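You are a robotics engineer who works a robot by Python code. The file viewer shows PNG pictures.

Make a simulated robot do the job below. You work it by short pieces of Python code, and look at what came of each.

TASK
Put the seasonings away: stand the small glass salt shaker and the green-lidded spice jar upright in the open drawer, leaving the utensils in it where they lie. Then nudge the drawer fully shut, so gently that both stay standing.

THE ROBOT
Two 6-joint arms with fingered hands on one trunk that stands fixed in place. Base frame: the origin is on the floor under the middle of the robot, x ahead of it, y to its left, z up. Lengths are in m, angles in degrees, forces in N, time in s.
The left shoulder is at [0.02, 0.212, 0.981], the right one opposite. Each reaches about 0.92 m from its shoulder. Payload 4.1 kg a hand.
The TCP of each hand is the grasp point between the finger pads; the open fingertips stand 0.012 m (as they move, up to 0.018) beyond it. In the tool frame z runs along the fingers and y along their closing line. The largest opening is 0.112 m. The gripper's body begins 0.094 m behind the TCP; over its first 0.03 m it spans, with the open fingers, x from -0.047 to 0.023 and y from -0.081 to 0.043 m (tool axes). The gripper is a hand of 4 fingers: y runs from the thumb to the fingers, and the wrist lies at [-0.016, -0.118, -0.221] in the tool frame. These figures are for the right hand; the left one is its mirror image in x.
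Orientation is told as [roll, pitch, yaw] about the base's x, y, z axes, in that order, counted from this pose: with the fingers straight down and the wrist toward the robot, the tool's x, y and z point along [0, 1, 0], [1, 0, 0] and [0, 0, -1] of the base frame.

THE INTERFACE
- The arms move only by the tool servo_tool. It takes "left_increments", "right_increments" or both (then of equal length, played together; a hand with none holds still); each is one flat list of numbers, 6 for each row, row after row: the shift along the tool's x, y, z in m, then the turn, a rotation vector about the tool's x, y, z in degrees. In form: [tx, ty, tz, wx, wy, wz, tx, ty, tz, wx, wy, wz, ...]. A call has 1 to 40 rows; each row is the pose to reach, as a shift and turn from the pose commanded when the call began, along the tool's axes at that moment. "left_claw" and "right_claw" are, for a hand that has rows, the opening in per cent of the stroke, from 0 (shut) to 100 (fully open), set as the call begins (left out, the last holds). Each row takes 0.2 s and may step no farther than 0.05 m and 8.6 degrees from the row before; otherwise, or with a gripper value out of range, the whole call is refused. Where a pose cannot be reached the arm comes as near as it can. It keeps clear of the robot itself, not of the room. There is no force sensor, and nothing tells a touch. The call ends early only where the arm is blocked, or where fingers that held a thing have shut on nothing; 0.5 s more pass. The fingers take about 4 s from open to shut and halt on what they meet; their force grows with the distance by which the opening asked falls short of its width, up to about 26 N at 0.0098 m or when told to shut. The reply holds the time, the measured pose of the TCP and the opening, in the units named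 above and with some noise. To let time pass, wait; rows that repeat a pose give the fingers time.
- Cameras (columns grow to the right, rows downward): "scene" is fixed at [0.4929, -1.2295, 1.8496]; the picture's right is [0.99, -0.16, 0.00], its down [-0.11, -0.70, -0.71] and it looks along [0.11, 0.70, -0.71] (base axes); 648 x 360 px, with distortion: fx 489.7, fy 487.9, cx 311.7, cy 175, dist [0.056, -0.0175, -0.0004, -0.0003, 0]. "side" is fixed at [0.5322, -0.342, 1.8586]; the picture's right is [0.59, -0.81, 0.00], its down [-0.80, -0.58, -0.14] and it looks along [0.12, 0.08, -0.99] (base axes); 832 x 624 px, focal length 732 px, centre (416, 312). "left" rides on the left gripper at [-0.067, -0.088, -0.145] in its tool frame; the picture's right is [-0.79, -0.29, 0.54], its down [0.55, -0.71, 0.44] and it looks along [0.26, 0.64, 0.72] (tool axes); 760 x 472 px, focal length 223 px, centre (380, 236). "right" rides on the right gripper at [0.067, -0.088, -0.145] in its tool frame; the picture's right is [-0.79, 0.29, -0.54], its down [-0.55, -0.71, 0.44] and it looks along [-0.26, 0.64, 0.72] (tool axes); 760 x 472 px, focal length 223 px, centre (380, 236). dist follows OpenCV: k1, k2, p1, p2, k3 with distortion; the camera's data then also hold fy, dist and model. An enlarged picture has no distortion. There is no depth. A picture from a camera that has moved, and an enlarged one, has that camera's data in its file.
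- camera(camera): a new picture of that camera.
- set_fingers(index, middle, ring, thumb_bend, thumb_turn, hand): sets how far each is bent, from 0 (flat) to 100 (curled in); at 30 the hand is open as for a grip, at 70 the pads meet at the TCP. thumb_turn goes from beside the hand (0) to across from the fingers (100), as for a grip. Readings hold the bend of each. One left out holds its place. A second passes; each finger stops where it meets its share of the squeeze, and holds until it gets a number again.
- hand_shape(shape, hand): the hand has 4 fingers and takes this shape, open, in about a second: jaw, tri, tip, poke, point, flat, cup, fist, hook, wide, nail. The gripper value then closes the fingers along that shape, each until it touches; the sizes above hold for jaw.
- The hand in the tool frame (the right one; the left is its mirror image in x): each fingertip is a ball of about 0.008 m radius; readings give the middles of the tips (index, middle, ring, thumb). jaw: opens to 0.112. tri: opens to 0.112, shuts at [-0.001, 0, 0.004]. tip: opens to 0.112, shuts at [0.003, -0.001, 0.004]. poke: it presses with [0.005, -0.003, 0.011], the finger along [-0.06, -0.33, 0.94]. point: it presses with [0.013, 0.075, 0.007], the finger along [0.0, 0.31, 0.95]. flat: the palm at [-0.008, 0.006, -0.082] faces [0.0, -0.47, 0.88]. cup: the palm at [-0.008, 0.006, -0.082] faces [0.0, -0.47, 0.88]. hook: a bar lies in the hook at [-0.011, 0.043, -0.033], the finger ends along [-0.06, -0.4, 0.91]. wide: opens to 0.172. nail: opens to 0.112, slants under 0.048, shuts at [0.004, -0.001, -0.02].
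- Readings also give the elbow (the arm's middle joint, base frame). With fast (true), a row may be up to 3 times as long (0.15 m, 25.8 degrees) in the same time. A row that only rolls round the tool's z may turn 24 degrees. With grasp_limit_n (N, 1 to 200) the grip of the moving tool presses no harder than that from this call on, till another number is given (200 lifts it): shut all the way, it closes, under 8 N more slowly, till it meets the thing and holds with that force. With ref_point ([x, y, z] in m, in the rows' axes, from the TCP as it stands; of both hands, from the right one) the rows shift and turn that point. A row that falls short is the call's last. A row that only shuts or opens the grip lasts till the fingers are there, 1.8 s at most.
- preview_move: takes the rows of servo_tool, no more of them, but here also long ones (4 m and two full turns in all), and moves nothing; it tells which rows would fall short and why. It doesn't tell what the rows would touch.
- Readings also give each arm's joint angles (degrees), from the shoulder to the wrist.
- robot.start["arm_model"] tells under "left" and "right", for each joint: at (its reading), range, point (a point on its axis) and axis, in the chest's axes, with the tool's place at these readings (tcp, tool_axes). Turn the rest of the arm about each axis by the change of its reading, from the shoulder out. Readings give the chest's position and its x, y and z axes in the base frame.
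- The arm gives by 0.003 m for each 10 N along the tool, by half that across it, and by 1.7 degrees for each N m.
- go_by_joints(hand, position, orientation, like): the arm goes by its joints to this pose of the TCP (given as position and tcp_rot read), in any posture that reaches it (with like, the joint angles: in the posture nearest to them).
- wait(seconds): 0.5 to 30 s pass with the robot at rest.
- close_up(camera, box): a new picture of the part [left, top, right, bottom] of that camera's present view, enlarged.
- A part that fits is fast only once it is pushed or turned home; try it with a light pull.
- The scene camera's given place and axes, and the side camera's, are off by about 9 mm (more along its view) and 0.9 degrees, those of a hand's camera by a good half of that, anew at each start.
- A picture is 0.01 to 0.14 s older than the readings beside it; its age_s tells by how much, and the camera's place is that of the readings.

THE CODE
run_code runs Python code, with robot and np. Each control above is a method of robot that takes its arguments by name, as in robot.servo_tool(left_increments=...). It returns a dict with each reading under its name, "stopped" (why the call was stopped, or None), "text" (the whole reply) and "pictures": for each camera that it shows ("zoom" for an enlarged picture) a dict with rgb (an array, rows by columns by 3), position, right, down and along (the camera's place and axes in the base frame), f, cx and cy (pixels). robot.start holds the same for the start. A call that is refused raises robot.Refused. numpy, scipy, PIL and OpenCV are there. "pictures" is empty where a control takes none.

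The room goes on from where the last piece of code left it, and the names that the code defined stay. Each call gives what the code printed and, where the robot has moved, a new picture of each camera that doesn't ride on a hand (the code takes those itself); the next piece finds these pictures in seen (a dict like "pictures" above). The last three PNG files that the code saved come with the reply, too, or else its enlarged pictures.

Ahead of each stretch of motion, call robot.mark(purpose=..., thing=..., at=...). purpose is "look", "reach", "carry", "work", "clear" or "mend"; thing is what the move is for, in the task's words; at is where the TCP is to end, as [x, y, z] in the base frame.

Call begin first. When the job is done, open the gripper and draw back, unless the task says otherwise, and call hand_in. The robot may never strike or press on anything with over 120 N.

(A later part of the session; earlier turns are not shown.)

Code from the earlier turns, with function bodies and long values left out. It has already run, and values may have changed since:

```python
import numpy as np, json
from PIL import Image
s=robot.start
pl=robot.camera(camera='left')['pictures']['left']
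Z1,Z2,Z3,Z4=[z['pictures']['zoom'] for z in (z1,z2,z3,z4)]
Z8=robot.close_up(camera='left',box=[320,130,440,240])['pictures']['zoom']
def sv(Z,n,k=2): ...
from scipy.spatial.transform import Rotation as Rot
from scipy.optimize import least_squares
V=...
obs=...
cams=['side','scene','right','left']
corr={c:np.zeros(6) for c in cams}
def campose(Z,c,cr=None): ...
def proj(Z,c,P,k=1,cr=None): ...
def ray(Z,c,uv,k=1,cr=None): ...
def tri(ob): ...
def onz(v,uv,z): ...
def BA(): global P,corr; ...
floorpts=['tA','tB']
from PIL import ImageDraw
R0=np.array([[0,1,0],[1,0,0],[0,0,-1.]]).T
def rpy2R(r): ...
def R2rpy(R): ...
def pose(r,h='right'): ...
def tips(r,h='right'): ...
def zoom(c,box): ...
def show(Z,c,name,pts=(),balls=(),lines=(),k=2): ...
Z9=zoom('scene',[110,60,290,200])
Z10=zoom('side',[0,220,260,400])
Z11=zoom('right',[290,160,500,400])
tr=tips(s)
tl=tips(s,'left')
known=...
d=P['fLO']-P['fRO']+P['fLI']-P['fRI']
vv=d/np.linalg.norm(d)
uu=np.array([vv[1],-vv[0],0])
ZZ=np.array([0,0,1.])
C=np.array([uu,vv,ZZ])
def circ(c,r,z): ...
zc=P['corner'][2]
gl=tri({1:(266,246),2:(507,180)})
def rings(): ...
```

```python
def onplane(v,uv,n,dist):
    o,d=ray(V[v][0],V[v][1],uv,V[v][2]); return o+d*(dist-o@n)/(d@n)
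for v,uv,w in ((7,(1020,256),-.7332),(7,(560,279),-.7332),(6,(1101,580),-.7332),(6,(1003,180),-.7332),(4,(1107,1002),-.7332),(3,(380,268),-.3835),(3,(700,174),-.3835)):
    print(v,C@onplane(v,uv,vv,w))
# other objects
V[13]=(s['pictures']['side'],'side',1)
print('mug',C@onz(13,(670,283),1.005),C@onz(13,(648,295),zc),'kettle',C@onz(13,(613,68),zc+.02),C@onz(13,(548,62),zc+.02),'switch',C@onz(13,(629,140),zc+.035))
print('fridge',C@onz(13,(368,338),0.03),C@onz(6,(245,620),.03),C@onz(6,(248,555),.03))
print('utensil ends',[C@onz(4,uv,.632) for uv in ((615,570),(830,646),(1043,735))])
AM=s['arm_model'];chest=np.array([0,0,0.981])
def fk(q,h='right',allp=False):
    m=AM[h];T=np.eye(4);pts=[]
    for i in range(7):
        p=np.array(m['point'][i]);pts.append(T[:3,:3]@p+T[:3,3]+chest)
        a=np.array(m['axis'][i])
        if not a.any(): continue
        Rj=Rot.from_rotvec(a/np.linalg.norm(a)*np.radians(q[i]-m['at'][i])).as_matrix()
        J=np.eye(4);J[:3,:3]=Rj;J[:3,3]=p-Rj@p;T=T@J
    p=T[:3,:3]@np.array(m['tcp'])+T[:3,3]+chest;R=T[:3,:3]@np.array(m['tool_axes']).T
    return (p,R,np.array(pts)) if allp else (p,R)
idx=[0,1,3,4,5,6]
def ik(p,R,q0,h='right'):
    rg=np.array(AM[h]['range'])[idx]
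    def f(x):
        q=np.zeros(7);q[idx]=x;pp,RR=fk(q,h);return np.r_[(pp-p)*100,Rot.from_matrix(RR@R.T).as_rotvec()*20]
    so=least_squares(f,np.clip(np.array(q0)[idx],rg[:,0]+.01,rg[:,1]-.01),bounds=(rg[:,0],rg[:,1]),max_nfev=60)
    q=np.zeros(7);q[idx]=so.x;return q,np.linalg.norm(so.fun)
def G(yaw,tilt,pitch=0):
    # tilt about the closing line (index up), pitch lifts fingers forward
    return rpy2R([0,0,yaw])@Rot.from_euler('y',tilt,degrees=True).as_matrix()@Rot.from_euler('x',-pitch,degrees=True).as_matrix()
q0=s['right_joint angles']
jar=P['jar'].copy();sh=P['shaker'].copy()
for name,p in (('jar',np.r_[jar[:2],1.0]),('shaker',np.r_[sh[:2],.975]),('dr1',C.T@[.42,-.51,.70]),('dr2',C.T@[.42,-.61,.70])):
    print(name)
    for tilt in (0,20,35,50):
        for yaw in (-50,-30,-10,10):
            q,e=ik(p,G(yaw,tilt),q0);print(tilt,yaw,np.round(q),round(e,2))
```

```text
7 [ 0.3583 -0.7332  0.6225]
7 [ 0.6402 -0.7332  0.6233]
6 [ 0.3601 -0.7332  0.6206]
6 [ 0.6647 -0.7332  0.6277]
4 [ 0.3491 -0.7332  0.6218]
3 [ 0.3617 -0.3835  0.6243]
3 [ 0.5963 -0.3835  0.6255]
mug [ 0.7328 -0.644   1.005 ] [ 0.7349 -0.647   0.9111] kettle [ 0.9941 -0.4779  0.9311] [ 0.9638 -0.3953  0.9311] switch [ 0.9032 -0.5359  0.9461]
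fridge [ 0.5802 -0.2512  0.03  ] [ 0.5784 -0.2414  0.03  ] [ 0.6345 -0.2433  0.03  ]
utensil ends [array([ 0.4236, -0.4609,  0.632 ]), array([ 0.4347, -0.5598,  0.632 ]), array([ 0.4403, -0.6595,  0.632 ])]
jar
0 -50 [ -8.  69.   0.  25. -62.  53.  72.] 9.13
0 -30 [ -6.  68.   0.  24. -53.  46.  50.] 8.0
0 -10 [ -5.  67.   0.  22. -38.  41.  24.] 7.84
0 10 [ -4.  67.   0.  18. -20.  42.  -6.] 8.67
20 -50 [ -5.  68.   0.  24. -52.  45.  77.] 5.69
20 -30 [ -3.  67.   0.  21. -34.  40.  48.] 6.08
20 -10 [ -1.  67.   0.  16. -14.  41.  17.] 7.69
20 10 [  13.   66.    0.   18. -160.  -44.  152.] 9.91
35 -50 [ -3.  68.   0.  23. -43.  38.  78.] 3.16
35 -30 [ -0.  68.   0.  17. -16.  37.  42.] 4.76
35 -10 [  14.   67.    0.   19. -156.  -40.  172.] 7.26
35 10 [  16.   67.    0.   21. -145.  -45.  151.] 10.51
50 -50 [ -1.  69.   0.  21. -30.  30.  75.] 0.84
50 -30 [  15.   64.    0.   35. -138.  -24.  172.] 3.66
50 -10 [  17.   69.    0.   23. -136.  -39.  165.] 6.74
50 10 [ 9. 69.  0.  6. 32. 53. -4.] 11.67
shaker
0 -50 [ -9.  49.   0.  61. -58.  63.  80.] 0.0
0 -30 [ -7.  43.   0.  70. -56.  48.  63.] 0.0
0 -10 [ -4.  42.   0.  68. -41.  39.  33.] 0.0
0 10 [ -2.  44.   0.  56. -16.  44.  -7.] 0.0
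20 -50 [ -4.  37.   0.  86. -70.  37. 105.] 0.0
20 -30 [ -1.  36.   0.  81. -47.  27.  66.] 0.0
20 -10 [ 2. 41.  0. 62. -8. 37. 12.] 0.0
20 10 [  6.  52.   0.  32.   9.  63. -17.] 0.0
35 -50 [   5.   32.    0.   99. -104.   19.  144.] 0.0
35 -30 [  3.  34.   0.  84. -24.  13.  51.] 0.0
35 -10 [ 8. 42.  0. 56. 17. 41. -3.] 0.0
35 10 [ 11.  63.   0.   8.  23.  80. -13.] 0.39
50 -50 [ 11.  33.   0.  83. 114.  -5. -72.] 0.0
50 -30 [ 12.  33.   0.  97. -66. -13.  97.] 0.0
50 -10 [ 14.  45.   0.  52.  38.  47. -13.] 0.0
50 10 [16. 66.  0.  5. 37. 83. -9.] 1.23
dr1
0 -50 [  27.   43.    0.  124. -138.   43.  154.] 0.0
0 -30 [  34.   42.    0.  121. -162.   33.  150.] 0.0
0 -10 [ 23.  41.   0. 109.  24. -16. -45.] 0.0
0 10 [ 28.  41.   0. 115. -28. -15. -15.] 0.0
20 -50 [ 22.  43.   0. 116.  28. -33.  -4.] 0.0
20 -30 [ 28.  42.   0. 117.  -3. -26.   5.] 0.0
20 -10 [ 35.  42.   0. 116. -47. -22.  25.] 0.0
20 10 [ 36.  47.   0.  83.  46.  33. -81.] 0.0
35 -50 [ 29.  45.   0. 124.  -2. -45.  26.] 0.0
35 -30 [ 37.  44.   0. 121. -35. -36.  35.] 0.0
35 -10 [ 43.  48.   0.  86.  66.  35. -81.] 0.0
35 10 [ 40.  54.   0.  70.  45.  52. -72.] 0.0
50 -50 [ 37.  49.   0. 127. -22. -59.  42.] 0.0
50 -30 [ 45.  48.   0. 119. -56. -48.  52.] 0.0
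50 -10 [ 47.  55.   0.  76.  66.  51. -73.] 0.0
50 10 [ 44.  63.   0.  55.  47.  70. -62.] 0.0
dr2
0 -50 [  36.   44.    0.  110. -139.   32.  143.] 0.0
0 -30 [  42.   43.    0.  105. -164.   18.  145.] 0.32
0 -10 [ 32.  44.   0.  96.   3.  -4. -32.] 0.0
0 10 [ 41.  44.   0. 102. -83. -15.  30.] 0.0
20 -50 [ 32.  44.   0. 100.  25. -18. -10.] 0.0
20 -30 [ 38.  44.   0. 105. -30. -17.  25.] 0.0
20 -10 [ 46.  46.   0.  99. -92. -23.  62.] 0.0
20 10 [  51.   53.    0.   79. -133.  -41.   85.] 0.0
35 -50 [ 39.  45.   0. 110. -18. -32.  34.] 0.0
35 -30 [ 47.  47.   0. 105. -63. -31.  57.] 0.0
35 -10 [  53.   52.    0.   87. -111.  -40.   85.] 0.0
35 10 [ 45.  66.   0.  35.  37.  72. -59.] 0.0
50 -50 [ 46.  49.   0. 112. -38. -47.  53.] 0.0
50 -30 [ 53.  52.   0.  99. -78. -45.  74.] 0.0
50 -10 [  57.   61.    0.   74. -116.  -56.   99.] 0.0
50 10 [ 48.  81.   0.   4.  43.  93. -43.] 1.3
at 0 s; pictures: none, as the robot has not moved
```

```python
from scipy.interpolate import CubicSpline, PchipInterpolator
from scipy.spatial.transform import Slerp, RotationSpline
zf=0.624
def W(u,v,z): return C.T@np.array([u,v,z])
def seg(a,b,r,n=5): return [(np.array(a)+(np.array(b)-np.array(a))*t,r) for t in np.linspace(0,1,n)]
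def handmodel(w):
    y=w/2+.008;S=[]
    for x in (.011,-.011): S+=seg((x,.035,-.075),(x,y*.5+.035,-.035),.012)+seg((x,y*.5+.035,-.035),(x,y,.008),.009)
    S+=seg((-.038,.033,-.075),(-.036,.03,-.025),.013)+seg((-.036,.03,-.025),(-.034,-.01,-.03),.011)
    S+=seg((0,-.03,-.11),(0,-y*.5-.02,-.05),.02)+seg((0,-y*.5-.02,-.05),(0,-y,.008),.011)
    for x in (-.034,-.012,.008): S+=seg((x,.028,-.085),(x,-.05,-.135),.018)
    S+=seg((-.016,-.066,-.152),(-.016,-.09,-.184),.039,3)+seg((-.016,-.105,-.204),(-.016,-.13,-.237),.05,2)
    S+=[(np.array([.067,-.092,-.15]),.025)]
    return np.array([a for a,_ in S]),np.array([r for _,r in S])
def boxes(du=0):
    return {'counter':((.579,-2,.883),(1.2,-.318,.911)),'cab':((.617,-2,.74),(1.2,-.325,.89)),'fridge':((.57,-.25,0),(1.2,.4,1.6)),
 'front':((.319+du,-.776,.589),(.336+du,-.341,.7315)),'fw':((.336+du,-.745,.61),(.349+du,-.371,.701)),'lw':((.336+du,-.384,.61),(.8,-.371,.701)),'rw':((.336+du,-.746,.61),(.8,-.733,.701)),
 'floor':((.336+du,-.74,.61),(.8,-.38,.64)),'thandle':((.574,-.66,.80),(.617,-.457,.813)),'handle':((.274+du,-.66,.657),(.319+du,-.458,.67))}
cyls={'glass':(C@gl,.04,zc,1.003),'mug':((.734,-.646),.047,zc,1.01),'kettle':((.994,-.478),.09,zc,1.15),'switch':((.903,-.536),.02,zc,.955),'lefthand':(C@[.48,-.10,0],.06,1.11,1.3),
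 'shaker':(C@sh,.02,zc,1.0),'jar':(C@jar,.0215,zc,1.013)}
def clear(p,R,w,skip=(),extra=None,du=0,q=None):
    c,r=handmodel(w);X=(p+c@R.T)
    if extra is not None: X=np.r_[X,p+extra[0]@R.T];r=np.r_[r,extra[1]]
    if q is not None:
        a=fk(q,allp=True)[2];S=seg(a[4],a[5],.05,6);X=np.r_[X,[x for x,_ in S]];r=np.r_[r,[x for _,x in S]]
    X=X@C.T;out={}
    for n,(a,b) in boxes(du).items():
        if n not in skip: out[n]=(np.linalg.norm(np.maximum(np.maximum(a-X,X-b),0),axis=1)-r).min()
    for n,(cc,rr,z0,z1) in cyls.items():
        if n not in skip: out[n]=(np.hypot(np.maximum(np.linalg.norm(X[:,:2]-cc[:2],axis=1)-rr,0),np.maximum(np.maximum(z0-X[:,2],X[:,2]-z1),0))-r).min()
    return out
def top(o,n=3): return [(k,round(float(v),3)) for k,v in sorted(o.items(),key=lambda x:x[1])[:n]]
gp=np.array([-.001,0,.008])
for tilt in (45,50,55,60):
    for yaw in (-45,-55,-65):
        R=G(yaw,tilt);p=np.r_[jar[:2],zc+.089]-R@gp;q,e=ik(p,R,[0,55,0,50,-30,25,70]);print('jar',tilt,yaw,np.round(q),round(e,2),top(clear(p,R,.065,('jar','shaker'),q=q)))
for tilt in (50,55):
  for v in (-.51,-.607):
    for yaw in (-70,-55,-40,-25,-10):
        R=G(yaw,tilt);p=W(.50,v,zf+.089)-R@gp;q,e=ik(p,R,[40,48,0,100,-40,-45,50]);q2,e2=ik(p,R,[40,55,0,76,90,45,-90]);print('dr',tilt,v,yaw,np.round(q),round(e,2),np.round(q2),round(e2,2),top(clear(p,R,.065,q=q)))
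print([C@onz(4,uv,.63) for uv in ((702,450),(902,450),(935,450),(880,500),(915,500),(1122,530),(1148,530),(680,500))])
```

```text
jar 45 -45 [ -1.  68.   0.  20. -25.  34.  65.] 1.95 [('glass', 0.039), ('kettle', 0.046), ('lefthand', 0.048)]
jar 45 -55 [ -2.  68.   0.  23. -42.  35.  86.] 1.12 [('lefthand', 0.032), ('glass', 0.036), ('kettle', 0.051)]
jar 45 -65 [ -4.  69.   0.  25. -57.  39. 104.] 0.9 [('lefthand', 0.015), ('glass', 0.032), ('fridge', 0.051)]
jar 50 -45 [  0.  68.   0.  18. -19.  32.  62.] 1.29 [('glass', 0.038), ('kettle', 0.047), ('lefthand', 0.055)]
jar 50 -55 [ -2.  68.   0.  23. -39.  32.  86.] 0.24 [('glass', 0.033), ('lefthand', 0.038), ('kettle', 0.052)]
jar 50 -65 [ -3.  66.   0.  34. -64.  33. 115.] 0.0 [('glass', 0.029), ('lefthand', 0.029), ('kettle', 0.058)]
jar 55 -45 [  1.  69.   0.  16. -12.  30.  58.] 0.68 [('glass', 0.037), ('kettle', 0.047), ('lefthand', 0.062)]
jar 55 -55 [  1.  61.   0.  45. -62.  16. 113.] 0.0 [('glass', 0.03), ('kettle', 0.053), ('counter', 0.066)]
jar 55 -65 [  0.  60.   0.  51. -88.  24. 144.] 0.0 [('glass', 0.025), ('kettle', 0.059), ('lefthand', 0.059)]
jar 60 -45 [ 3. 70.  0. 14. -4. 29. 54.] 0.14 [('glass', 0.035), ('kettle', 0.048), ('mug', 0.06)]
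jar 60 -55 [   7.   58.    0.   55. -109.    7.  161.] 0.0 [('glass', 0.027), ('kettle', 0.054), ('counter', 0.062)]
jar 60 -65 [   3.   58.    0.   58. -111.   20.  169.] 0.0 [('glass', 0.021), ('kettle', 0.06), ('counter', 0.062)]
dr 50 -0.51 -70 [ 20.  52.   0. 116.  15. -58.  41.] 0.0 [  41.   52.    0.  115.  164.   56. -130.] 2.04 [('front', 0.037), ('floor', 0.054), ('fw', 0.056)]
dr 50 -0.51 -55 [ 27.  50.   0. 117.  -8. -51.  43.] 0.0 [  43.   51.    0.  108.  151.   45. -128.] 0.0 [('front', 0.036), ('floor', 0.054), ('fw', 0.058)]
dr 50 -0.51 -40 [ 34.  49.   0. 113. -34. -44.  51.] 0.0 [  43.   51.    0.   93.  117.   35. -103.] 0.0 [('front', 0.037), ('floor', 0.054), ('fw', 0.062)]
dr 50 -0.51 -25 [ 40.  51.   0. 105. -65. -41.  67.] 0.0 [ 42.  53.   0.  79.  83.  38. -75.] 0.0 [('front', 0.041), ('thandle', 0.054), ('floor', 0.054)]
dr 50 -0.51 -10 [ 44.  56.   0.  90. -99. -45.  88.] 0.0 [ 40.  59.   0.  63.  61.  50. -59.] 0.0 [('thandle', 0.046), ('front', 0.053), ('floor', 0.054)]
dr 50 -0.607 -70 [ 30.  51.   0. 105.   5. -45.  42.] 0.0 [  45.   51.    0.  102.  164.   43. -129.] 0.0 [('front', 0.037), ('floor', 0.054), ('fw', 0.056)]
dr 50 -0.607 -55 [ 36.  51.   0. 104. -23. -40.  52.] 0.0 [  47.   52.    0.   87.  128.   32. -104.] 0.0 [('front', 0.036), ('floor', 0.054), ('rw', 0.055)]
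dr 50 -0.607 -40 [ 42.  52.   0.  98. -55. -38.  69.] 0.0 [ 46.  54.   0.  72.  88.  33. -71.] 0.0 [('front', 0.037), ('rw', 0.045), ('floor', 0.054)]
dr 50 -0.607 -25 [ 48.  57.   0.  83. -91. -42.  92.] 0.0 [ 45.  60.   0.  55.  64.  46. -52.] 0.0 [('rw', 0.038), ('front', 0.041), ('thandle', 0.054)]
dr 50 -0.607 -10 [  51.   67.    0.   56. -121.  -57.  114.] 0.0 [ 44.  72.   0.  26.  49.  67. -39.] 0.0 [('rw', 0.036), ('thandle', 0.046), ('front', 0.053)]
dr 55 -0.51 -70 [ 21.  54.   0. 118.   9. -64.  46.] 0.0 [  42.   54.    0.  116.  164.   62. -128.] 1.18 [('front', 0.024), ('fw', 0.045), ('floor', 0.05)]
dr 55 -0.51 -55 [ 29.  52.   0. 118. -13. -57.  48.] 0.0 [  44.   53.    0.  107.  146.   49. -122.] 0.0 [('front', 0.023), ('fw', 0.046), ('floor', 0.05)]
dr 55 -0.51 -40 [ 36.  51.   0. 113. -39. -49.  56.] 0.0 [ 45.  53.   0.  92. 114.  40. -99.] 0.0 [('front', 0.024), ('floor', 0.05), ('fw', 0.051)]
dr 55 -0.51 -25 [ 42.  53.   0. 104. -69. -45.  71.] 0.0 [ 43.  56.   0.  77.  84.  43. -74.] 0.0 [('front', 0.029), ('floor', 0.05), ('fw', 0.054)]
dr 55 -0.51 -10 [  45.   58.    0.   87. -101.  -50.   92.] 0.0 [ 41.  61.   0.  59.  63.  55. -57.] 0.0 [('front', 0.041), ('thandle', 0.049), ('floor', 0.05)]
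dr 55 -0.607 -70 [ 31.  53.   0. 106.  -1. -51.  48.] 0.0 [  46.   53.    0.  101.  159.   47. -123.] 0.0 [('front', 0.024), ('fw', 0.045), ('floor', 0.05)]
dr 55 -0.607 -55 [ 38.  52.   0. 104. -28. -46.  57.] 0.0 [  49.   54.    0.   86.  126.   37. -100.] 0.0 [('front', 0.023), ('fw', 0.046), ('floor', 0.05)]
dr 55 -0.607 -40 [ 44.  54.   0.  96. -59. -43.  73.] 0.0 [ 48.  56.   0.  70.  90.  38. -70.] 0.0 [('front', 0.024), ('rw', 0.04), ('floor', 0.05)]
dr 55 -0.607 -25 [ 49.  60.   0.  80. -93. -47.  95.] 0.0 [ 47.  63.   0.  52.  66.  51. -51.] 0.0 [('front', 0.029), ('rw', 0.032), ('floor', 0.05)]
dr 55 -0.607 -10 [  52.   71.    0.   49. -120.  -63.  118.] 0.0 [ 45.  78.   0.  14.  51.  75. -33.] 0.0 [('rw', 0.029), ('front', 0.041), ('thandle', 0.049)]
[array([ 0.4873, -0.473 ,  0.63  ]), array([ 0.5256, -0.5527,  0.63  ]), array([ 0.5319, -0.5659,  0.63  ]), array([ 0.5015, -0.5532,  0.63  ]), array([ 0.5082, -0.5671,  0.63  ]), array([ 0.5358, -0.6548,  0.63  ]), array([ 0.5407, -0.6651,  0.63  ]), array([ 0.4634, -0.4736,  0.63  ])]
at 0 s; pictures: none, as the robot has not moved
```

```python
last=s
cmd=[np.array([0.4013,-0.4571,1.1501]),rpy2R([0,0,-31.1])]
def plan(wps,start=None,v=.04,w=7.,ramp=3,rampend=None):
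    wps=[tuple(start or cmd)]+list(wps)
    ps=np.array([p for p,_ in wps]);Rs=Rot.from_matrix([R for _,R in wps])
    c=np.maximum(np.linalg.norm(np.diff(ps,axis=0),axis=1)/v,np.degrees((Rs[:-1].inv()*Rs[1:]).magnitude())/w)
    t=np.r_[0,np.cumsum(c)];fp=PchipInterpolator(t,ps@C.T)
    fr=PchipInterpolator(t,(Rs*Rs[0].inv()).as_rotvec())
    tt=np.linspace(0,t[-1],600);pp=fp(tt)@C;rr=Rot.from_rotvec(fr(tt))*Rs[0]
    L=np.r_[0,np.cumsum(np.maximum(np.linalg.norm(np.diff(pp,axis=0),axis=1)/v,np.degrees((rr[:-1].inv()*rr[1:]).magnitude())/w))]
    re=rampend or ramp;n=1
    while True:
        i=np.arange(n);sp=np.minimum(1,np.minimum((i+.7)/ramp,(n-i-.3)/re))
        if sp.sum()>=L[-1]: break
        n+=1
    ts=np.interp(np.cumsum(sp)/sp.sum()*L[-1],L,tt)
    return [(fp(x)@C,(Rot.from_rotvec(fr(x))*Rs[0]).as_matrix()) for x in ts]
def rows(path,start=None):
    p0,Rr=start or cmd
    return [float(x) for p,R in path for x in np.r_[Rr.T@(p-p0),Rot.from_matrix(Rr.T@R).as_rotvec(degrees=True)]]
def check(path,w,skip=(),q=None,extra=None,du=0,verbose=True):
    q=np.array(last['right_joint angles'] if q is None else q);worst={}
    for p,R in path:
        q,e=ik(p,R,q);o=clear(p,R,w,skip,extra,du,q)
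        for k in o: worst[k]=min(worst.get(k,9),o[k])
        if verbose: print(np.round(C@p,3),np.round(q),round(e,2),top(o,2))
    print('worst',top(worst,4));return q
def rep(r):
    global last
    last=r;print('t',r['clock'],'stop',r['stopped'],'pos',r['right_position'],'err',np.array(r['right_position'])-cmd[0],'rot',r['right_tcp_rot'],np.round(R2rpy(cmd[1]),1),'w',r['right_gripper_width'],'\n q',r['right_joint angles'],'bend',r['right_bend'],'tips',r['right_fingertips'])
def go(path,**kw):
    r=robot.servo_tool(right_increments=rows(path),**kw);cmd[:]=[path[-1][0].copy(),path[-1][1].copy()];rep(r)
    if r['stopped'] or np.linalg.norm(np.array(r['right_position'])-cmd[0])>.004: print(r['text'])
    return r
Rs_=G(-25,0)
p1=plan([(np.r_[sh[:2]-[.06,.025],1.085],G(-26,0)),(np.r_[sh[:2],1.035],Rs_)])
q=check(p1,.075)
print(robot.preview_move(right_increments=rows(p1))['text'])
Rd=G(-55,0)
p2=plan([(np.r_[sh[:2],1.01],Rs_),(W(.52,-.47,1.01),G(-42,0)),(W(.44,-.505,.88),Rd),(W(.43,-.51,.76),Rd),(W(.43,-.51,.69),Rd)],start=(np.r_[sh[:2],.97],Rs_))
q=check(p2,.04,('shaker',),q=q,extra=(np.array([[0,0,.045]]),np.array([.025])))
```

```text
[ 0.322 -0.518  1.15 ] [  0.  -6.   0. 100. -43.  56.  40.] 0.0 [('lefthand', 0.188), ('fridge', 0.29)]
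[ 0.343 -0.51   1.149] [ -1.  -4.   0.  99. -44.  56.  42.] 0.0 [('lefthand', 0.171), ('fridge', 0.269)]
[ 0.376 -0.498  1.146] [ -4.   0.   0.  96. -45.  56.  44.] 0.0 [('lefthand', 0.144), ('fridge', 0.236)]
[ 0.412 -0.485  1.14 ] [ -6.   5.   0.  93. -46.  56.  46.] 0.0 [('lefthand', 0.118), ('fridge', 0.199)]
[ 0.449 -0.472  1.132] [ -7.  10.   0.  89. -47.  56.  48.] 0.0 [('lefthand', 0.097), ('fridge', 0.164)]
[ 0.485 -0.461  1.121] [ -8.  15.   0.  85. -47.  55.  49.] 0.0 [('lefthand', 0.082), ('fridge', 0.129)]
[ 0.521 -0.45   1.108] [ -9.  21.   0.  80. -47.  55.  49.] 0.0 [('lefthand', 0.076), ('fridge', 0.098)]
[ 0.556 -0.44   1.094] [ -9.  27.   0.  74. -47.  56.  49.] 0.0 [('fridge', 0.07), ('lefthand', 0.077)]
[ 0.591 -0.432  1.078] [ -9.  33.   0.  67. -46.  56.  48.] 0.0 [('fridge', 0.05), ('shaker', 0.061)]
[ 0.618 -0.425  1.056] [ -9.  38.   0.  62. -46.  56.  47.] 0.0 [('shaker', 0.04), ('fridge', 0.042)]
[ 0.634 -0.422  1.041] [ -9.  42.   0.  59. -46.  55.  47.] 0.0 [('shaker', 0.03), ('fridge', 0.039)]
[ 0.641 -0.421  1.035] [ -9.  43.   0.  57. -46.  55.  46.] 0.0 [('shaker', 0.026), ('fridge', 0.038)]
worst [('shaker', 0.026), ('fridge', 0.038), ('glass', 0.043), ('lefthand', 0.046)]
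every row is in reach
right fingertips at the last pose, as now bent (base frame): [[0.768, -0.316, 1.03], [0.759, -0.337, 1.03], [0.75, -0.358, 1.034], [0.648, -0.273, 1.032]]
[ 0.641 -0.421  0.979] [ -6.  43.   0.  70. -53.  46.  56.] 0.0 [('counter', -0.002), ('cab', 0.019)]
[ 0.641 -0.421  1.001] [ -7.  42.   0.  65. -50.  49.  52.] 0.0 [('counter', 0.02), ('glass', 0.035)]
[ 0.616 -0.431  1.01 ] [ -7.  38.   0.  72. -53.  49.  58.] 0.0 [('counter', 0.029), ('fridge', 0.046)]
[ 0.58  -0.445  1.01 ] [ -6.  32.   0.  83. -58.  48.  67.] 0.0 [('counter', 0.029), ('cab', 0.059)]
[ 0.543 -0.46   1.01 ] [ -4.  27.   0.  91. -62.  48.  75.] 0.0 [('counter', 0.04), ('fridge', 0.079)]
[ 0.508 -0.475  1.007] [ -3.  23.   0.  98. -65.  49.  83.] 0.0 [('counter', 0.063), ('lefthand', 0.088)]
[ 0.481 -0.487  0.981] [  0.  21.   0. 106. -71.  47.  93.] 0.0 [('counter', 0.076), ('lefthand', 0.097)]
[ 0.462 -0.495  0.948] [  3.  21.   0. 112. -78.  45. 103.] 0.0 [('counter', 0.089), ('lefthand', 0.105)]
[ 0.448 -0.501  0.912] [  7.  22.   0. 117. -86.  43. 113.] 0.0 [('counter', 0.094), ('lefthand', 0.111)]
[ 0.439 -0.505  0.874] [ 11.  24.   0. 121. -95.  42. 122.] 0.0 [('counter', 0.097), ('thandle', 0.111)]
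[ 0.434 -0.508  0.835] [  14.   28.    0.  123. -105.   41.  131.] 0.0 [('front', 0.089), ('fw', 0.098)]
[ 0.431 -0.509  0.796] [  18.   32.    0.  124. -115.   41.  139.] 0.0 [('fw', 0.071), ('front', 0.072)]
[ 0.43  -0.51   0.757] [  21.   37.    0.  124. -122.   42.  146.] 0.0 [('floor', 0.047), ('fw', 0.057)]
[ 0.43  -0.51   0.721] [  23.   41.    0.  123. -128.   44.  151.] 0.0 [('floor', 0.011), ('front', 0.051)]
[ 0.43  -0.51   0.699] [  24.   45.    0.  122. -131.   45.  154.] 0.0 [('floor', -0.011), ('fw', 0.043)]
[ 0.43 -0.51  0.69] [  24.   46.    0.  122. -132.   45.  154.] 0.0 [('floor', -0.02), ('fw', 0.039)]
worst [('floor', -0.02), ('counter', -0.002), ('cab', 0.019), ('glass', 0.035)]
at 0 s; pictures: scene, side
```

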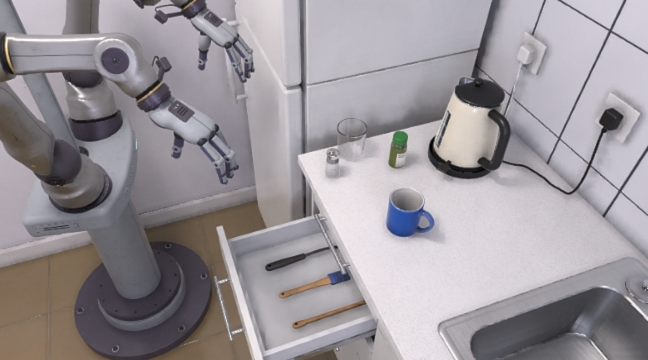

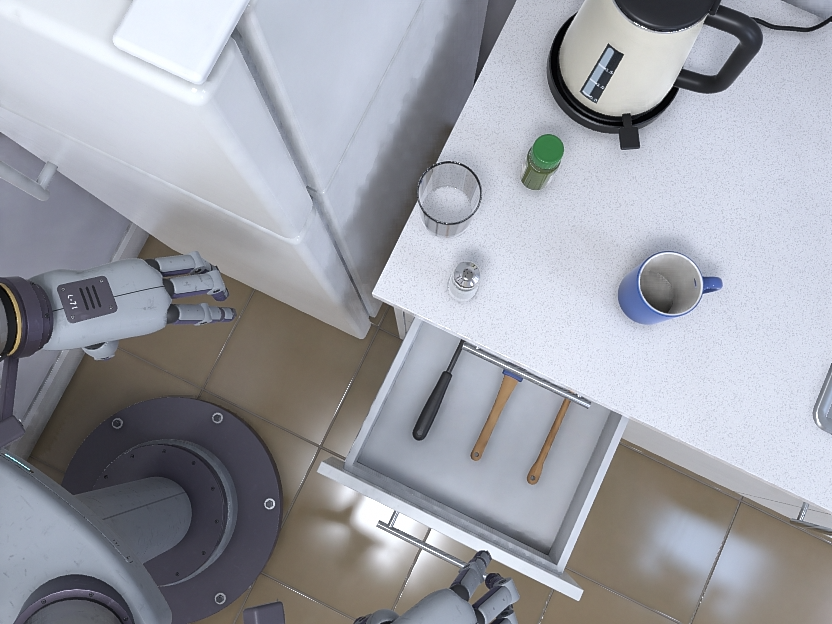

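```python
Rs_=G(-21,0)
robot.mark(purpose='reach',thing='salt shaker',at=[float(sh[0]),float(sh[1]),0.97])
r=robot.hand_shape(shape='tri',hand='right');rep(r)
p1=plan([(np.r_[sh[:2]-[.06,.025],1.085],G(-22,0)),(np.r_[sh[:2],1.035],Rs_)])
r=go(p1,right_claw=62)
def zoomat(c,p,half):
    Z=robot.camera(camera=c)['pictures'][c];u,v=proj(Z,c,p);H,Wd=Z['rgb'].shape[:2]
    return zoom(c,[max(0,u-half),max(0,v-half),min(Wd,u+half),min(H,v+half)])
def shr(c,z0): return [circ(c,.016,z0+.0765),circ(c,.016,z0+.0665),circ(c,.02,z0+.002)]
def jr(c,z0): return [circ(c,.019,z0+.100),circ(c,.019,z0+.083),circ(c,.0215,z0+.003),circ(c,.0215,z0+.07)]
def look(p,lines,cs=(('right',90),('scene',45),('left',60))):
    out={}
    for (c,h),n in zip(cs,'abc'):
        out[c]=zoomat(c,p,h);show(out[c],c,n+'.png',balls=[(t,.008) for t in tips(last)],lines=lines)
    return out
L1=look(np.r_[sh[:2],.99],shr(sh,zc)+jr(jar,zc))
```

```text
t 0.9 stop None pos [0.4007, -0.4568, 1.1504] err [-0.0006  0.0003  0.0003] rot [0.0, 0.0, -31.1] [  0.    0.  -31.1] w 0.1118 
 q [1.3, -7.4, 0.0, 101.0, -42.3, 55.4, 38.7] bend [30.0, 30.0, 90.0, 30.0, 97.0] tips [[0.0112, 0.063, 0.004], [-0.0099, 0.0637, 0.0039], [-0.0278, -0.0174, -0.0373], [0.0001, -0.0643, 0.0022]]
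t 3.8 stop None pos [0.7067, -0.2992, 1.0337] err [ 0.0011  0.0007 -0.0013] rot [0.0, 0.0, -21.2] [  0.   0. -21.] w 0.0692 
 q [-8.3, 42.7, 0.0, 57.2, -43.6, 53.5, 41.5] bend [45.0, 45.0, 94.0, 45.0, 100.0] tips [[0.01, 0.0417, 0.0057], [-0.0103, 0.0426, 0.0044], [-0.0268, -0.021, -0.045], [0.0004, -0.0437, 0.0028]]
at 4 s; pictures: scene, side, a.png, b.png, c.png
```

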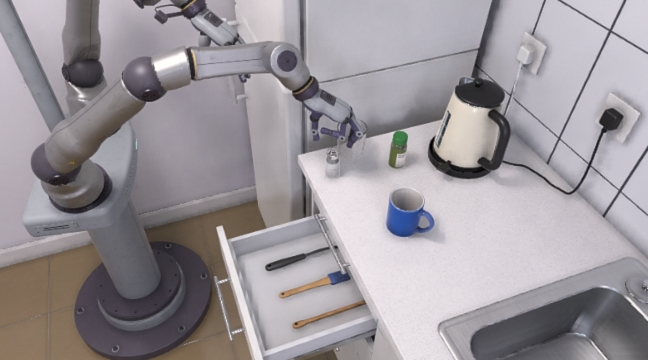

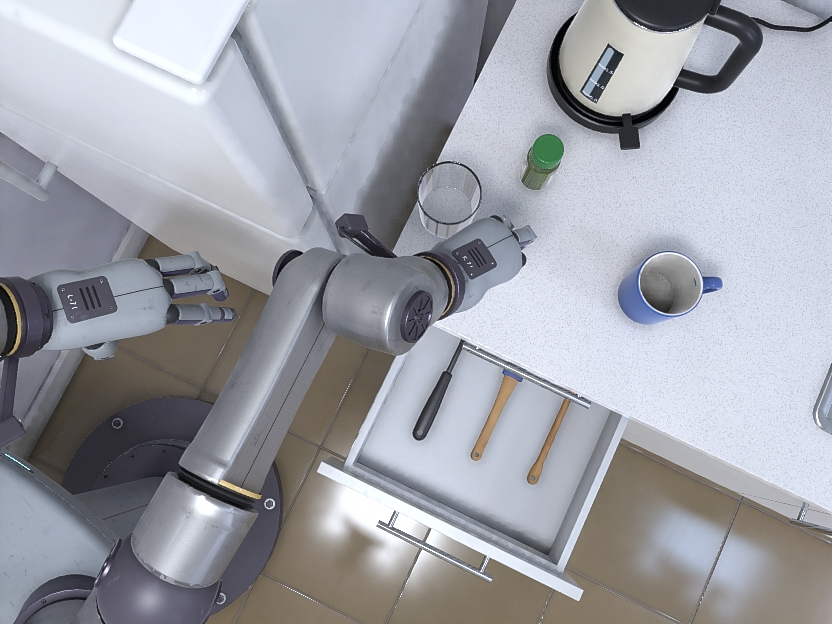

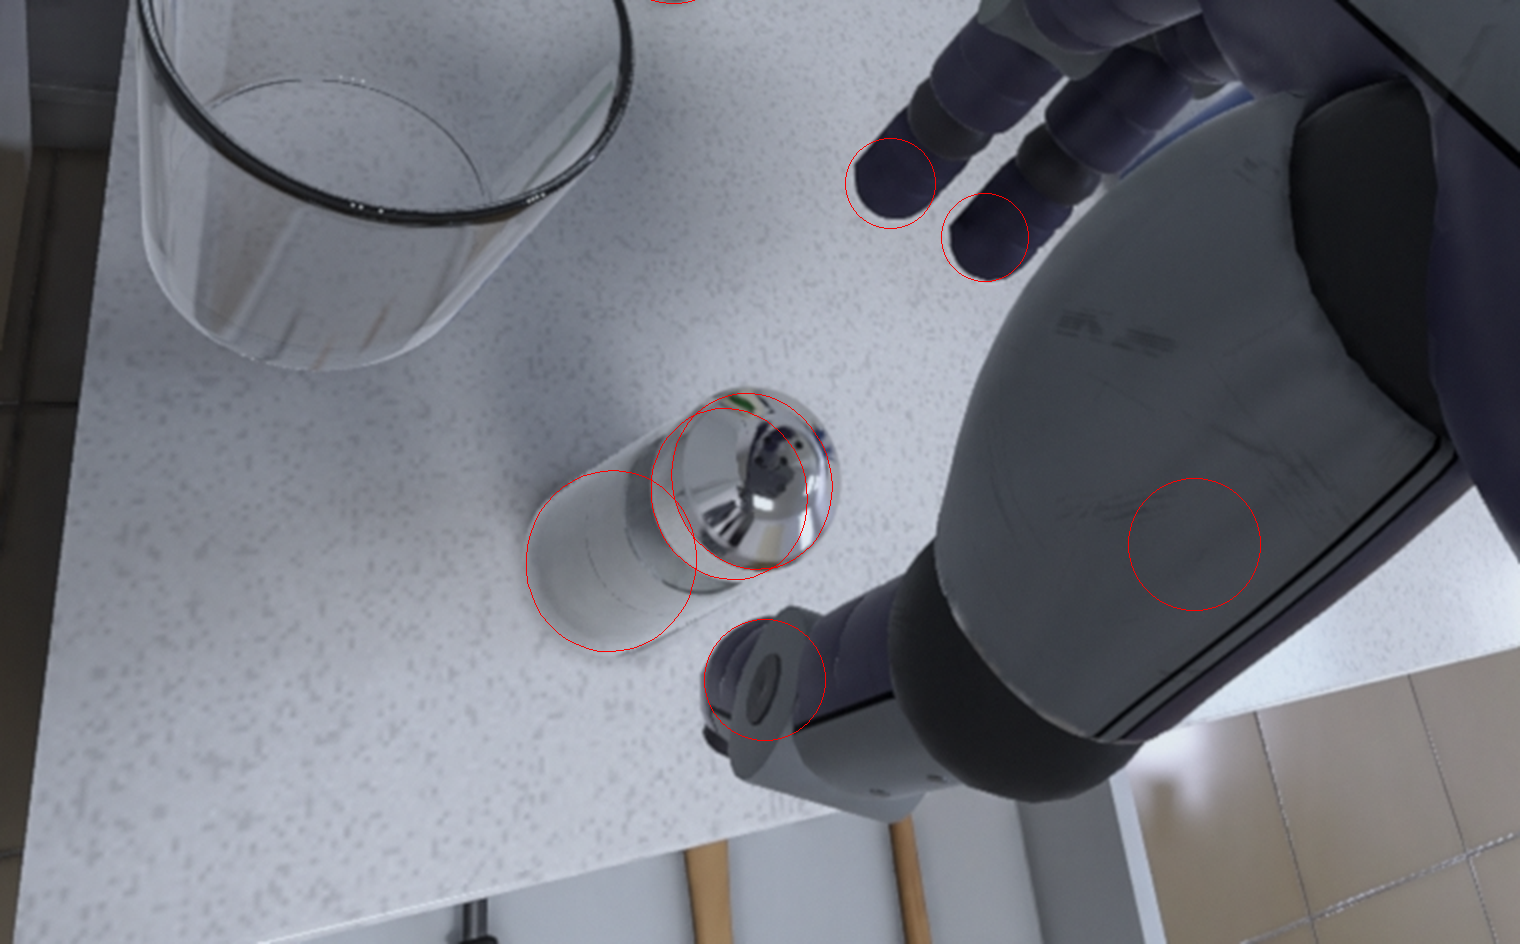

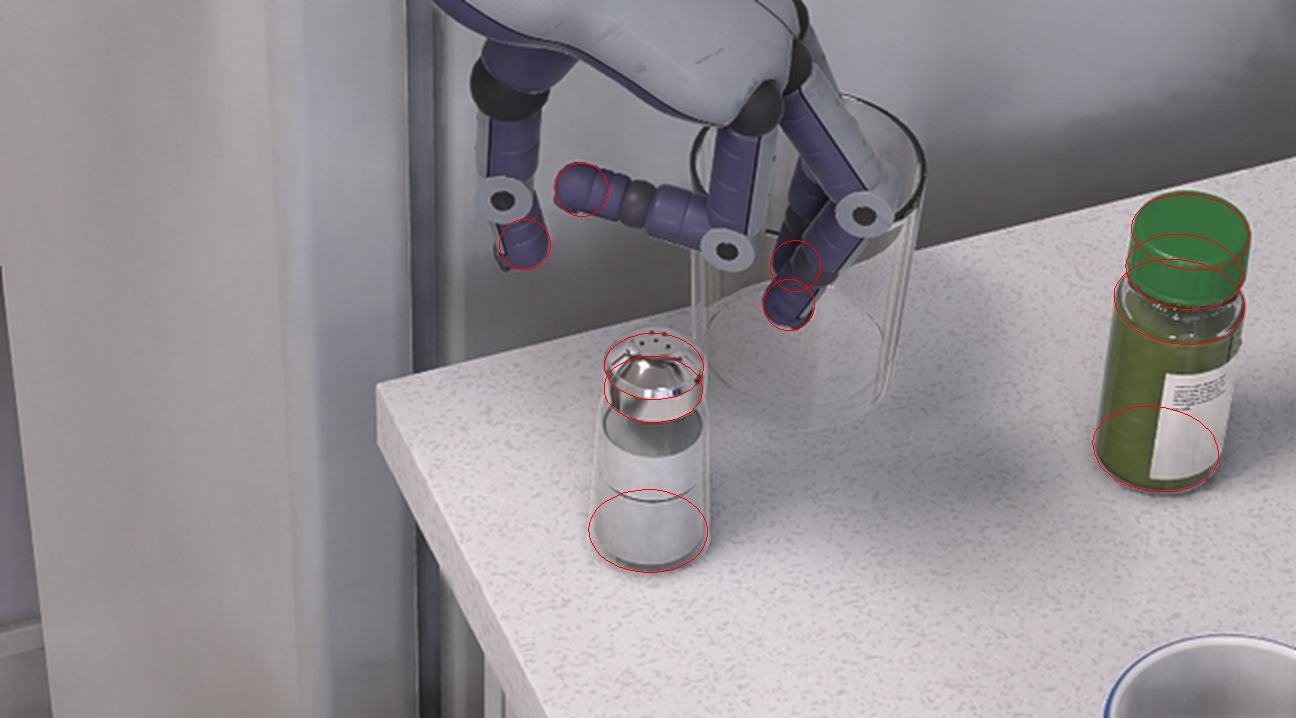

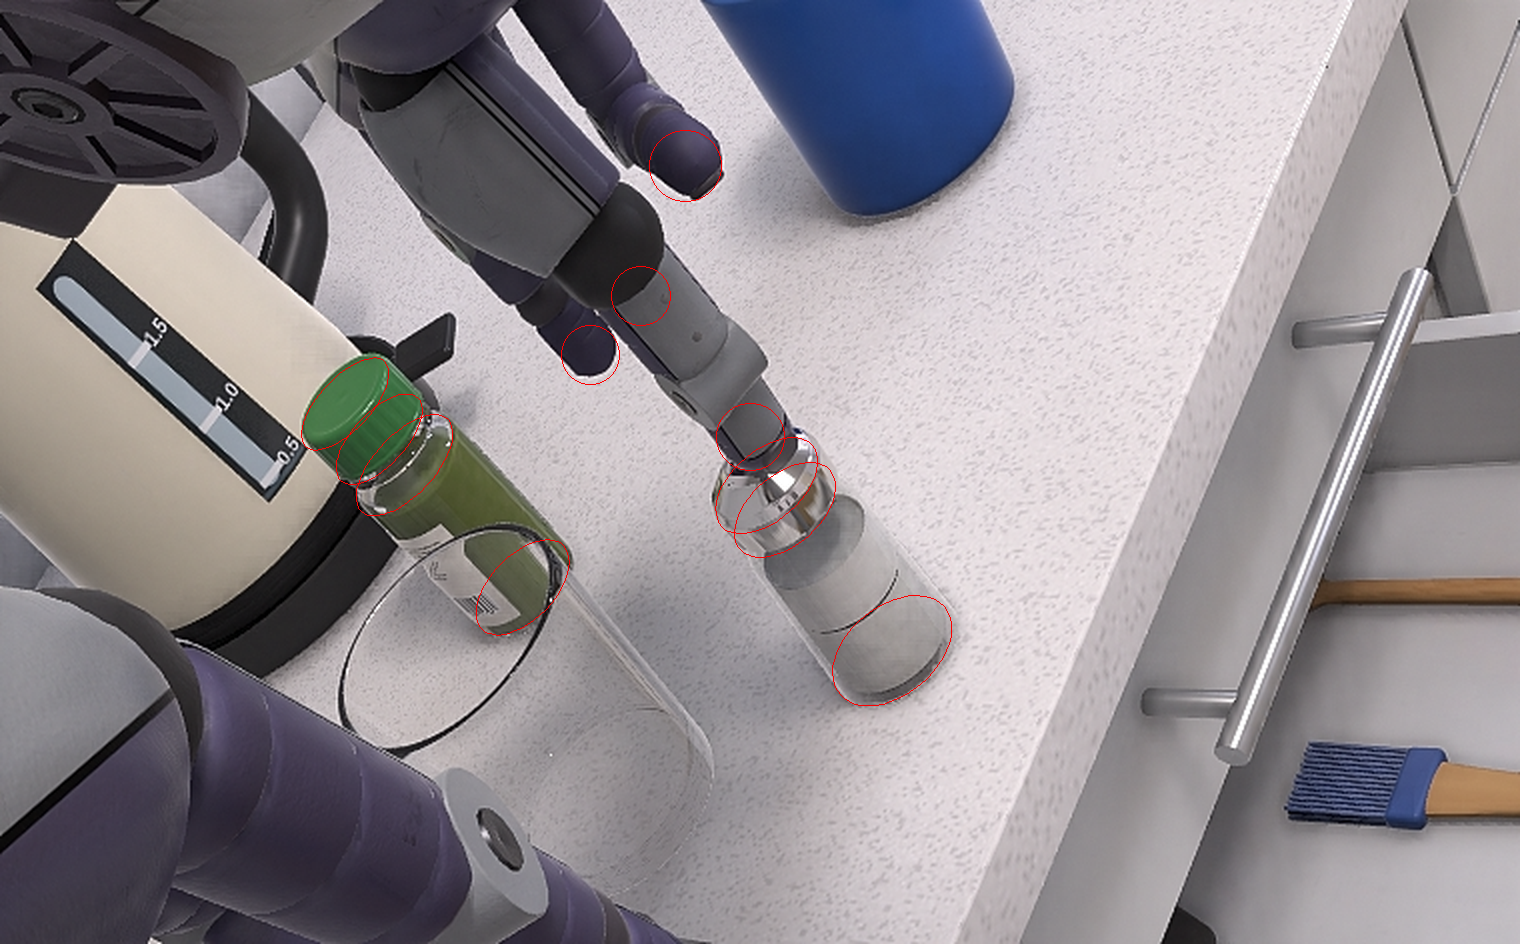

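```python
tgt=np.array([0.7060-.0008,-0.3002-.0006,0.970])
r=go(plan([(tgt,Rs_)],v=.022,ramp=2))
r=go([tuple(cmd)],right_claw=0,grasp_limit_n=9)
L2=look(np.r_[sh[:2],.97],shr(sh,zc))
```

```text
t 5.2 stop None pos [0.7044, -0.3016, 0.9697] err [-0.0008 -0.0008 -0.0003] rot [-0.1, -0.1, -21.2] [  0.   0. -21.] w 0.0692 
 q [-5.3, 42.0, 0.0, 71.7, -52.1, 42.0, 52.8] bend [45.0, 45.0, 94.0, 45.0, 100.0] tips [[0.01, 0.0417, 0.0057], [-0.0103, 0.0426, 0.0044], [-0.0268, -0.021, -0.045], [0.0004, -0.0437, 0.0028]]
t 7.8 stop None pos [0.7044, -0.3012, 0.9701] err [-0.0008 -0.0004  0.0001] rot [0.0, -0.1, -21.2] [  0.   0. -21.] w 0.0283 
 q [-5.4, 42.0, 0.0, 71.7, -52.0, 42.0, 52.7] bend [60.0, 61.0, 98.0, 58.0, 100.0] tips [[0.0085, 0.0211, 0.0049], [-0.0106, 0.0201, 0.0041], [-0.0274, -0.0238, -0.0538], [0.0003, -0.0252, 0.0032]]
at 8 s; pictures: scene, side, a.png, b.png, c.png
```

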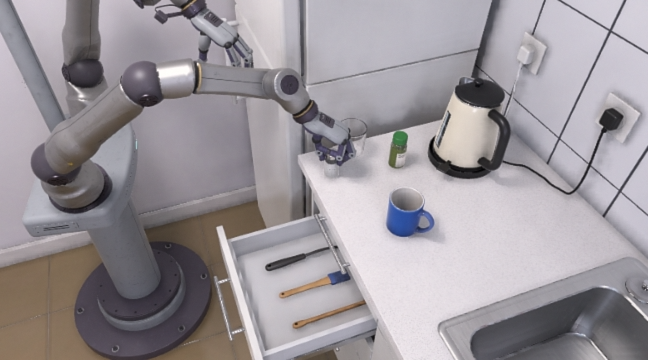

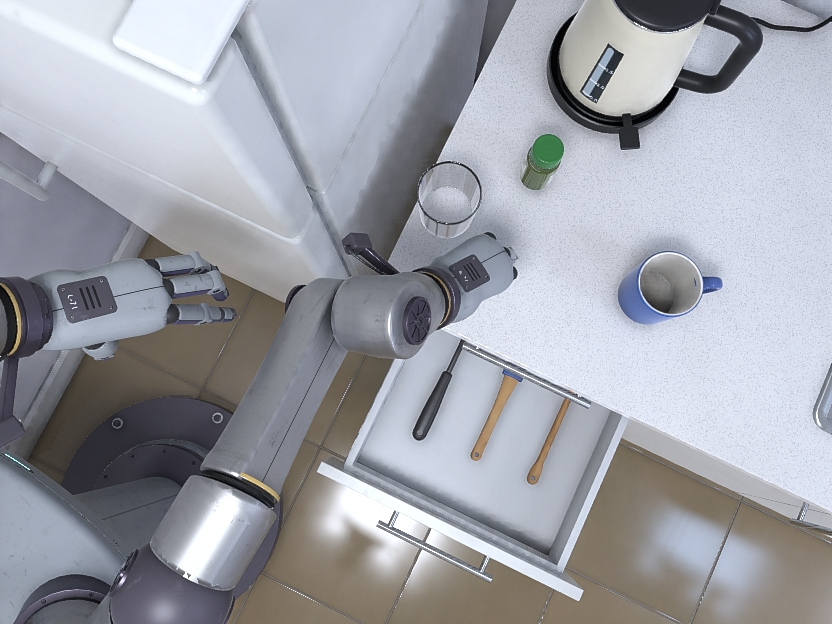

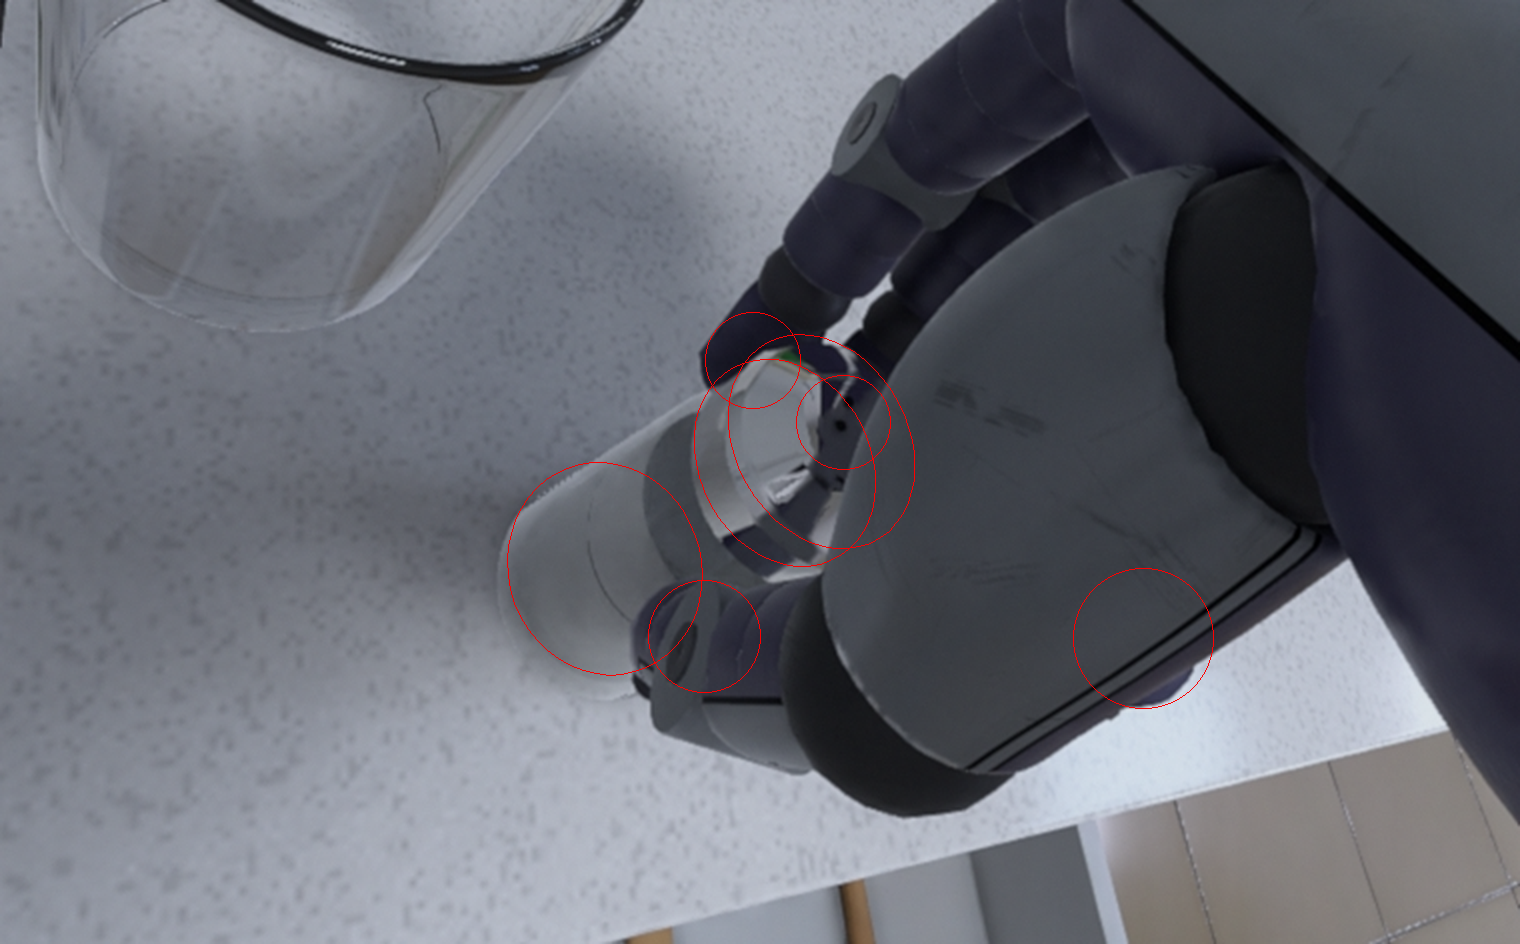

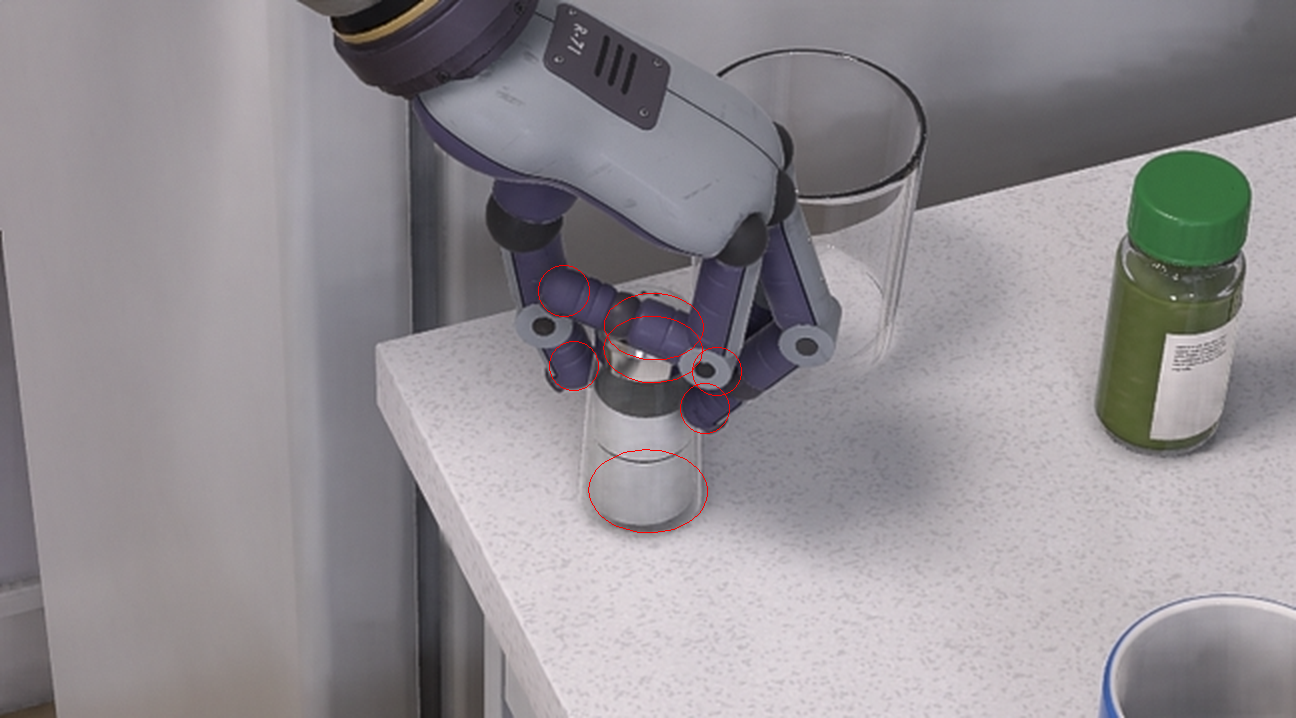

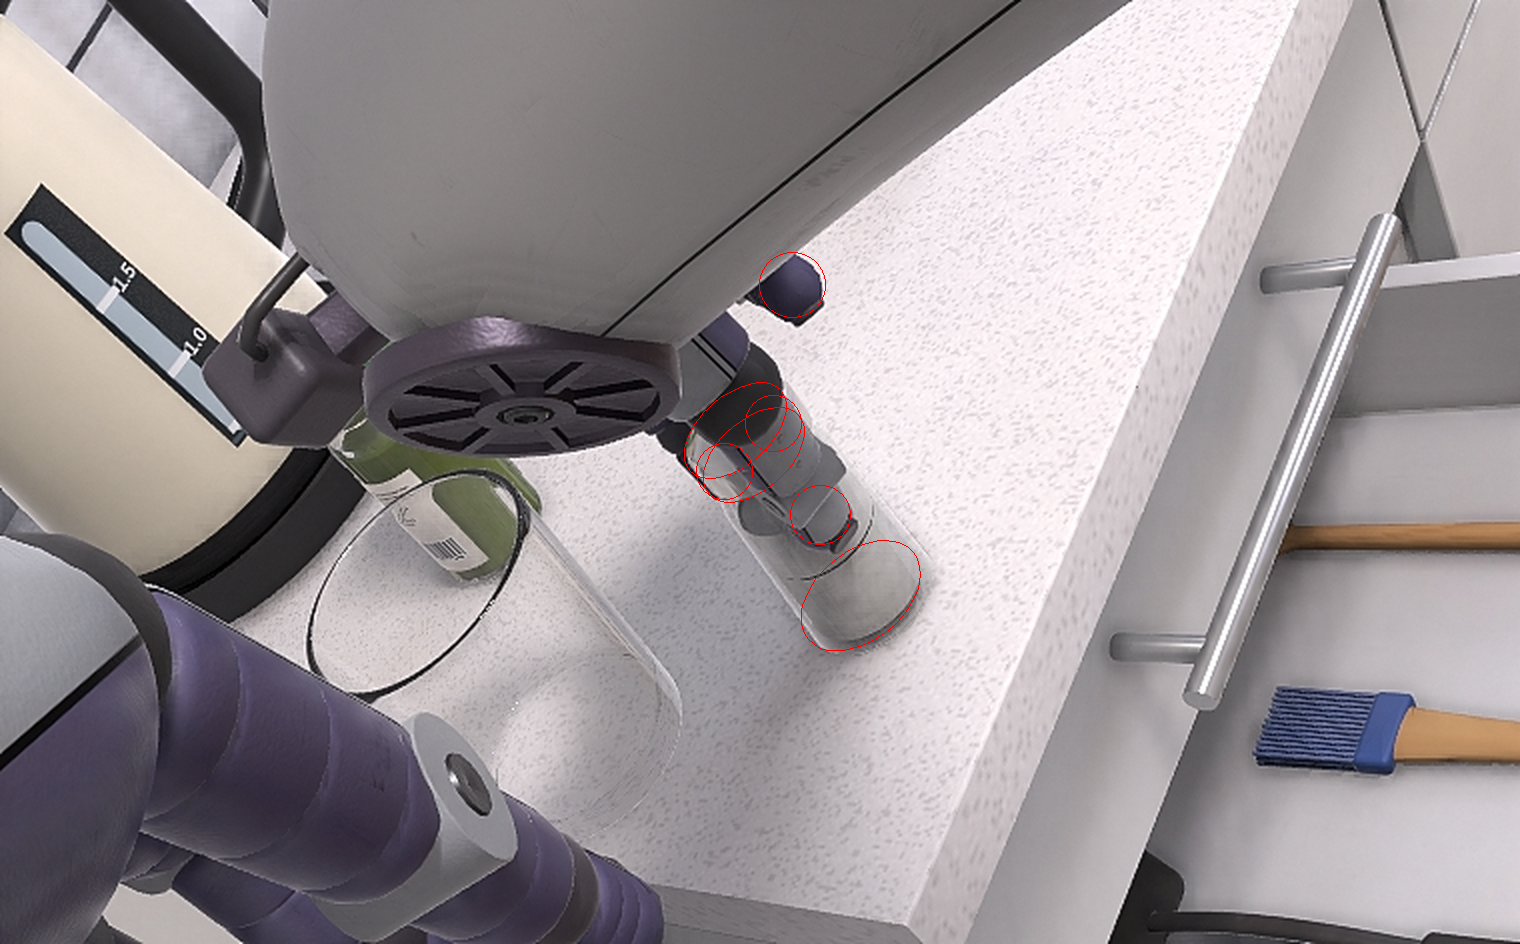

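```python
p0=cmd[0].copy()
p2=plan([(p0+[0,0,.035],Rs_),(W(.53,-.467,1.012),G(-40,0)),(W(.44,-.505,.88),Rd),(W(.425,-.51,.77),Rd),(W(.425,-.51,.708),Rd)],v=.036)
t=robot.preview_move(right_increments=rows(p2))['text'];print(t)
if t.startswith('every'):
    robot.mark(purpose='carry',thing='salt shaker',at=[float(x) for x in W(.425,-.51,.683)])
    r=go(p2)
    p,R=pose(r);c=p+R@[0,-.002,0]
    L3=look(p-[0,0,.03],shr(c,p[2]-.059)+[circ(c,.02,zf)],cs=(('right',110),('scene',50),('left',60)))
```

```text
every row is in reach
right fingertips at the last pose, as now bent (base frame): [[0.528, -0.439, 0.702], [0.512, -0.449, 0.703], [0.474, -0.422, 0.76], [0.495, -0.406, 0.704]]
t 11.6 stop None pos [0.5096, -0.4274, 0.7071] err [ 0.0005 -0.0013 -0.0009] rot [-0.1, -0.3, -54.8] [  0.   0. -55.] w 0.0278 
 q [24.1, 43.0, 0.0, 123.4, -131.3, 44.9, 153.3] bend [60.0, 61.0, 100.0, 58.0, 100.0] tips [[0.0085, 0.0211, 0.0049], [-0.0106, 0.0201, 0.0041], [-0.0273, -0.0244, -0.0622], [0.0003, -0.0252, 0.0032]]
at 12 s; pictures: scene, side, a.png, b.png, c.png
```

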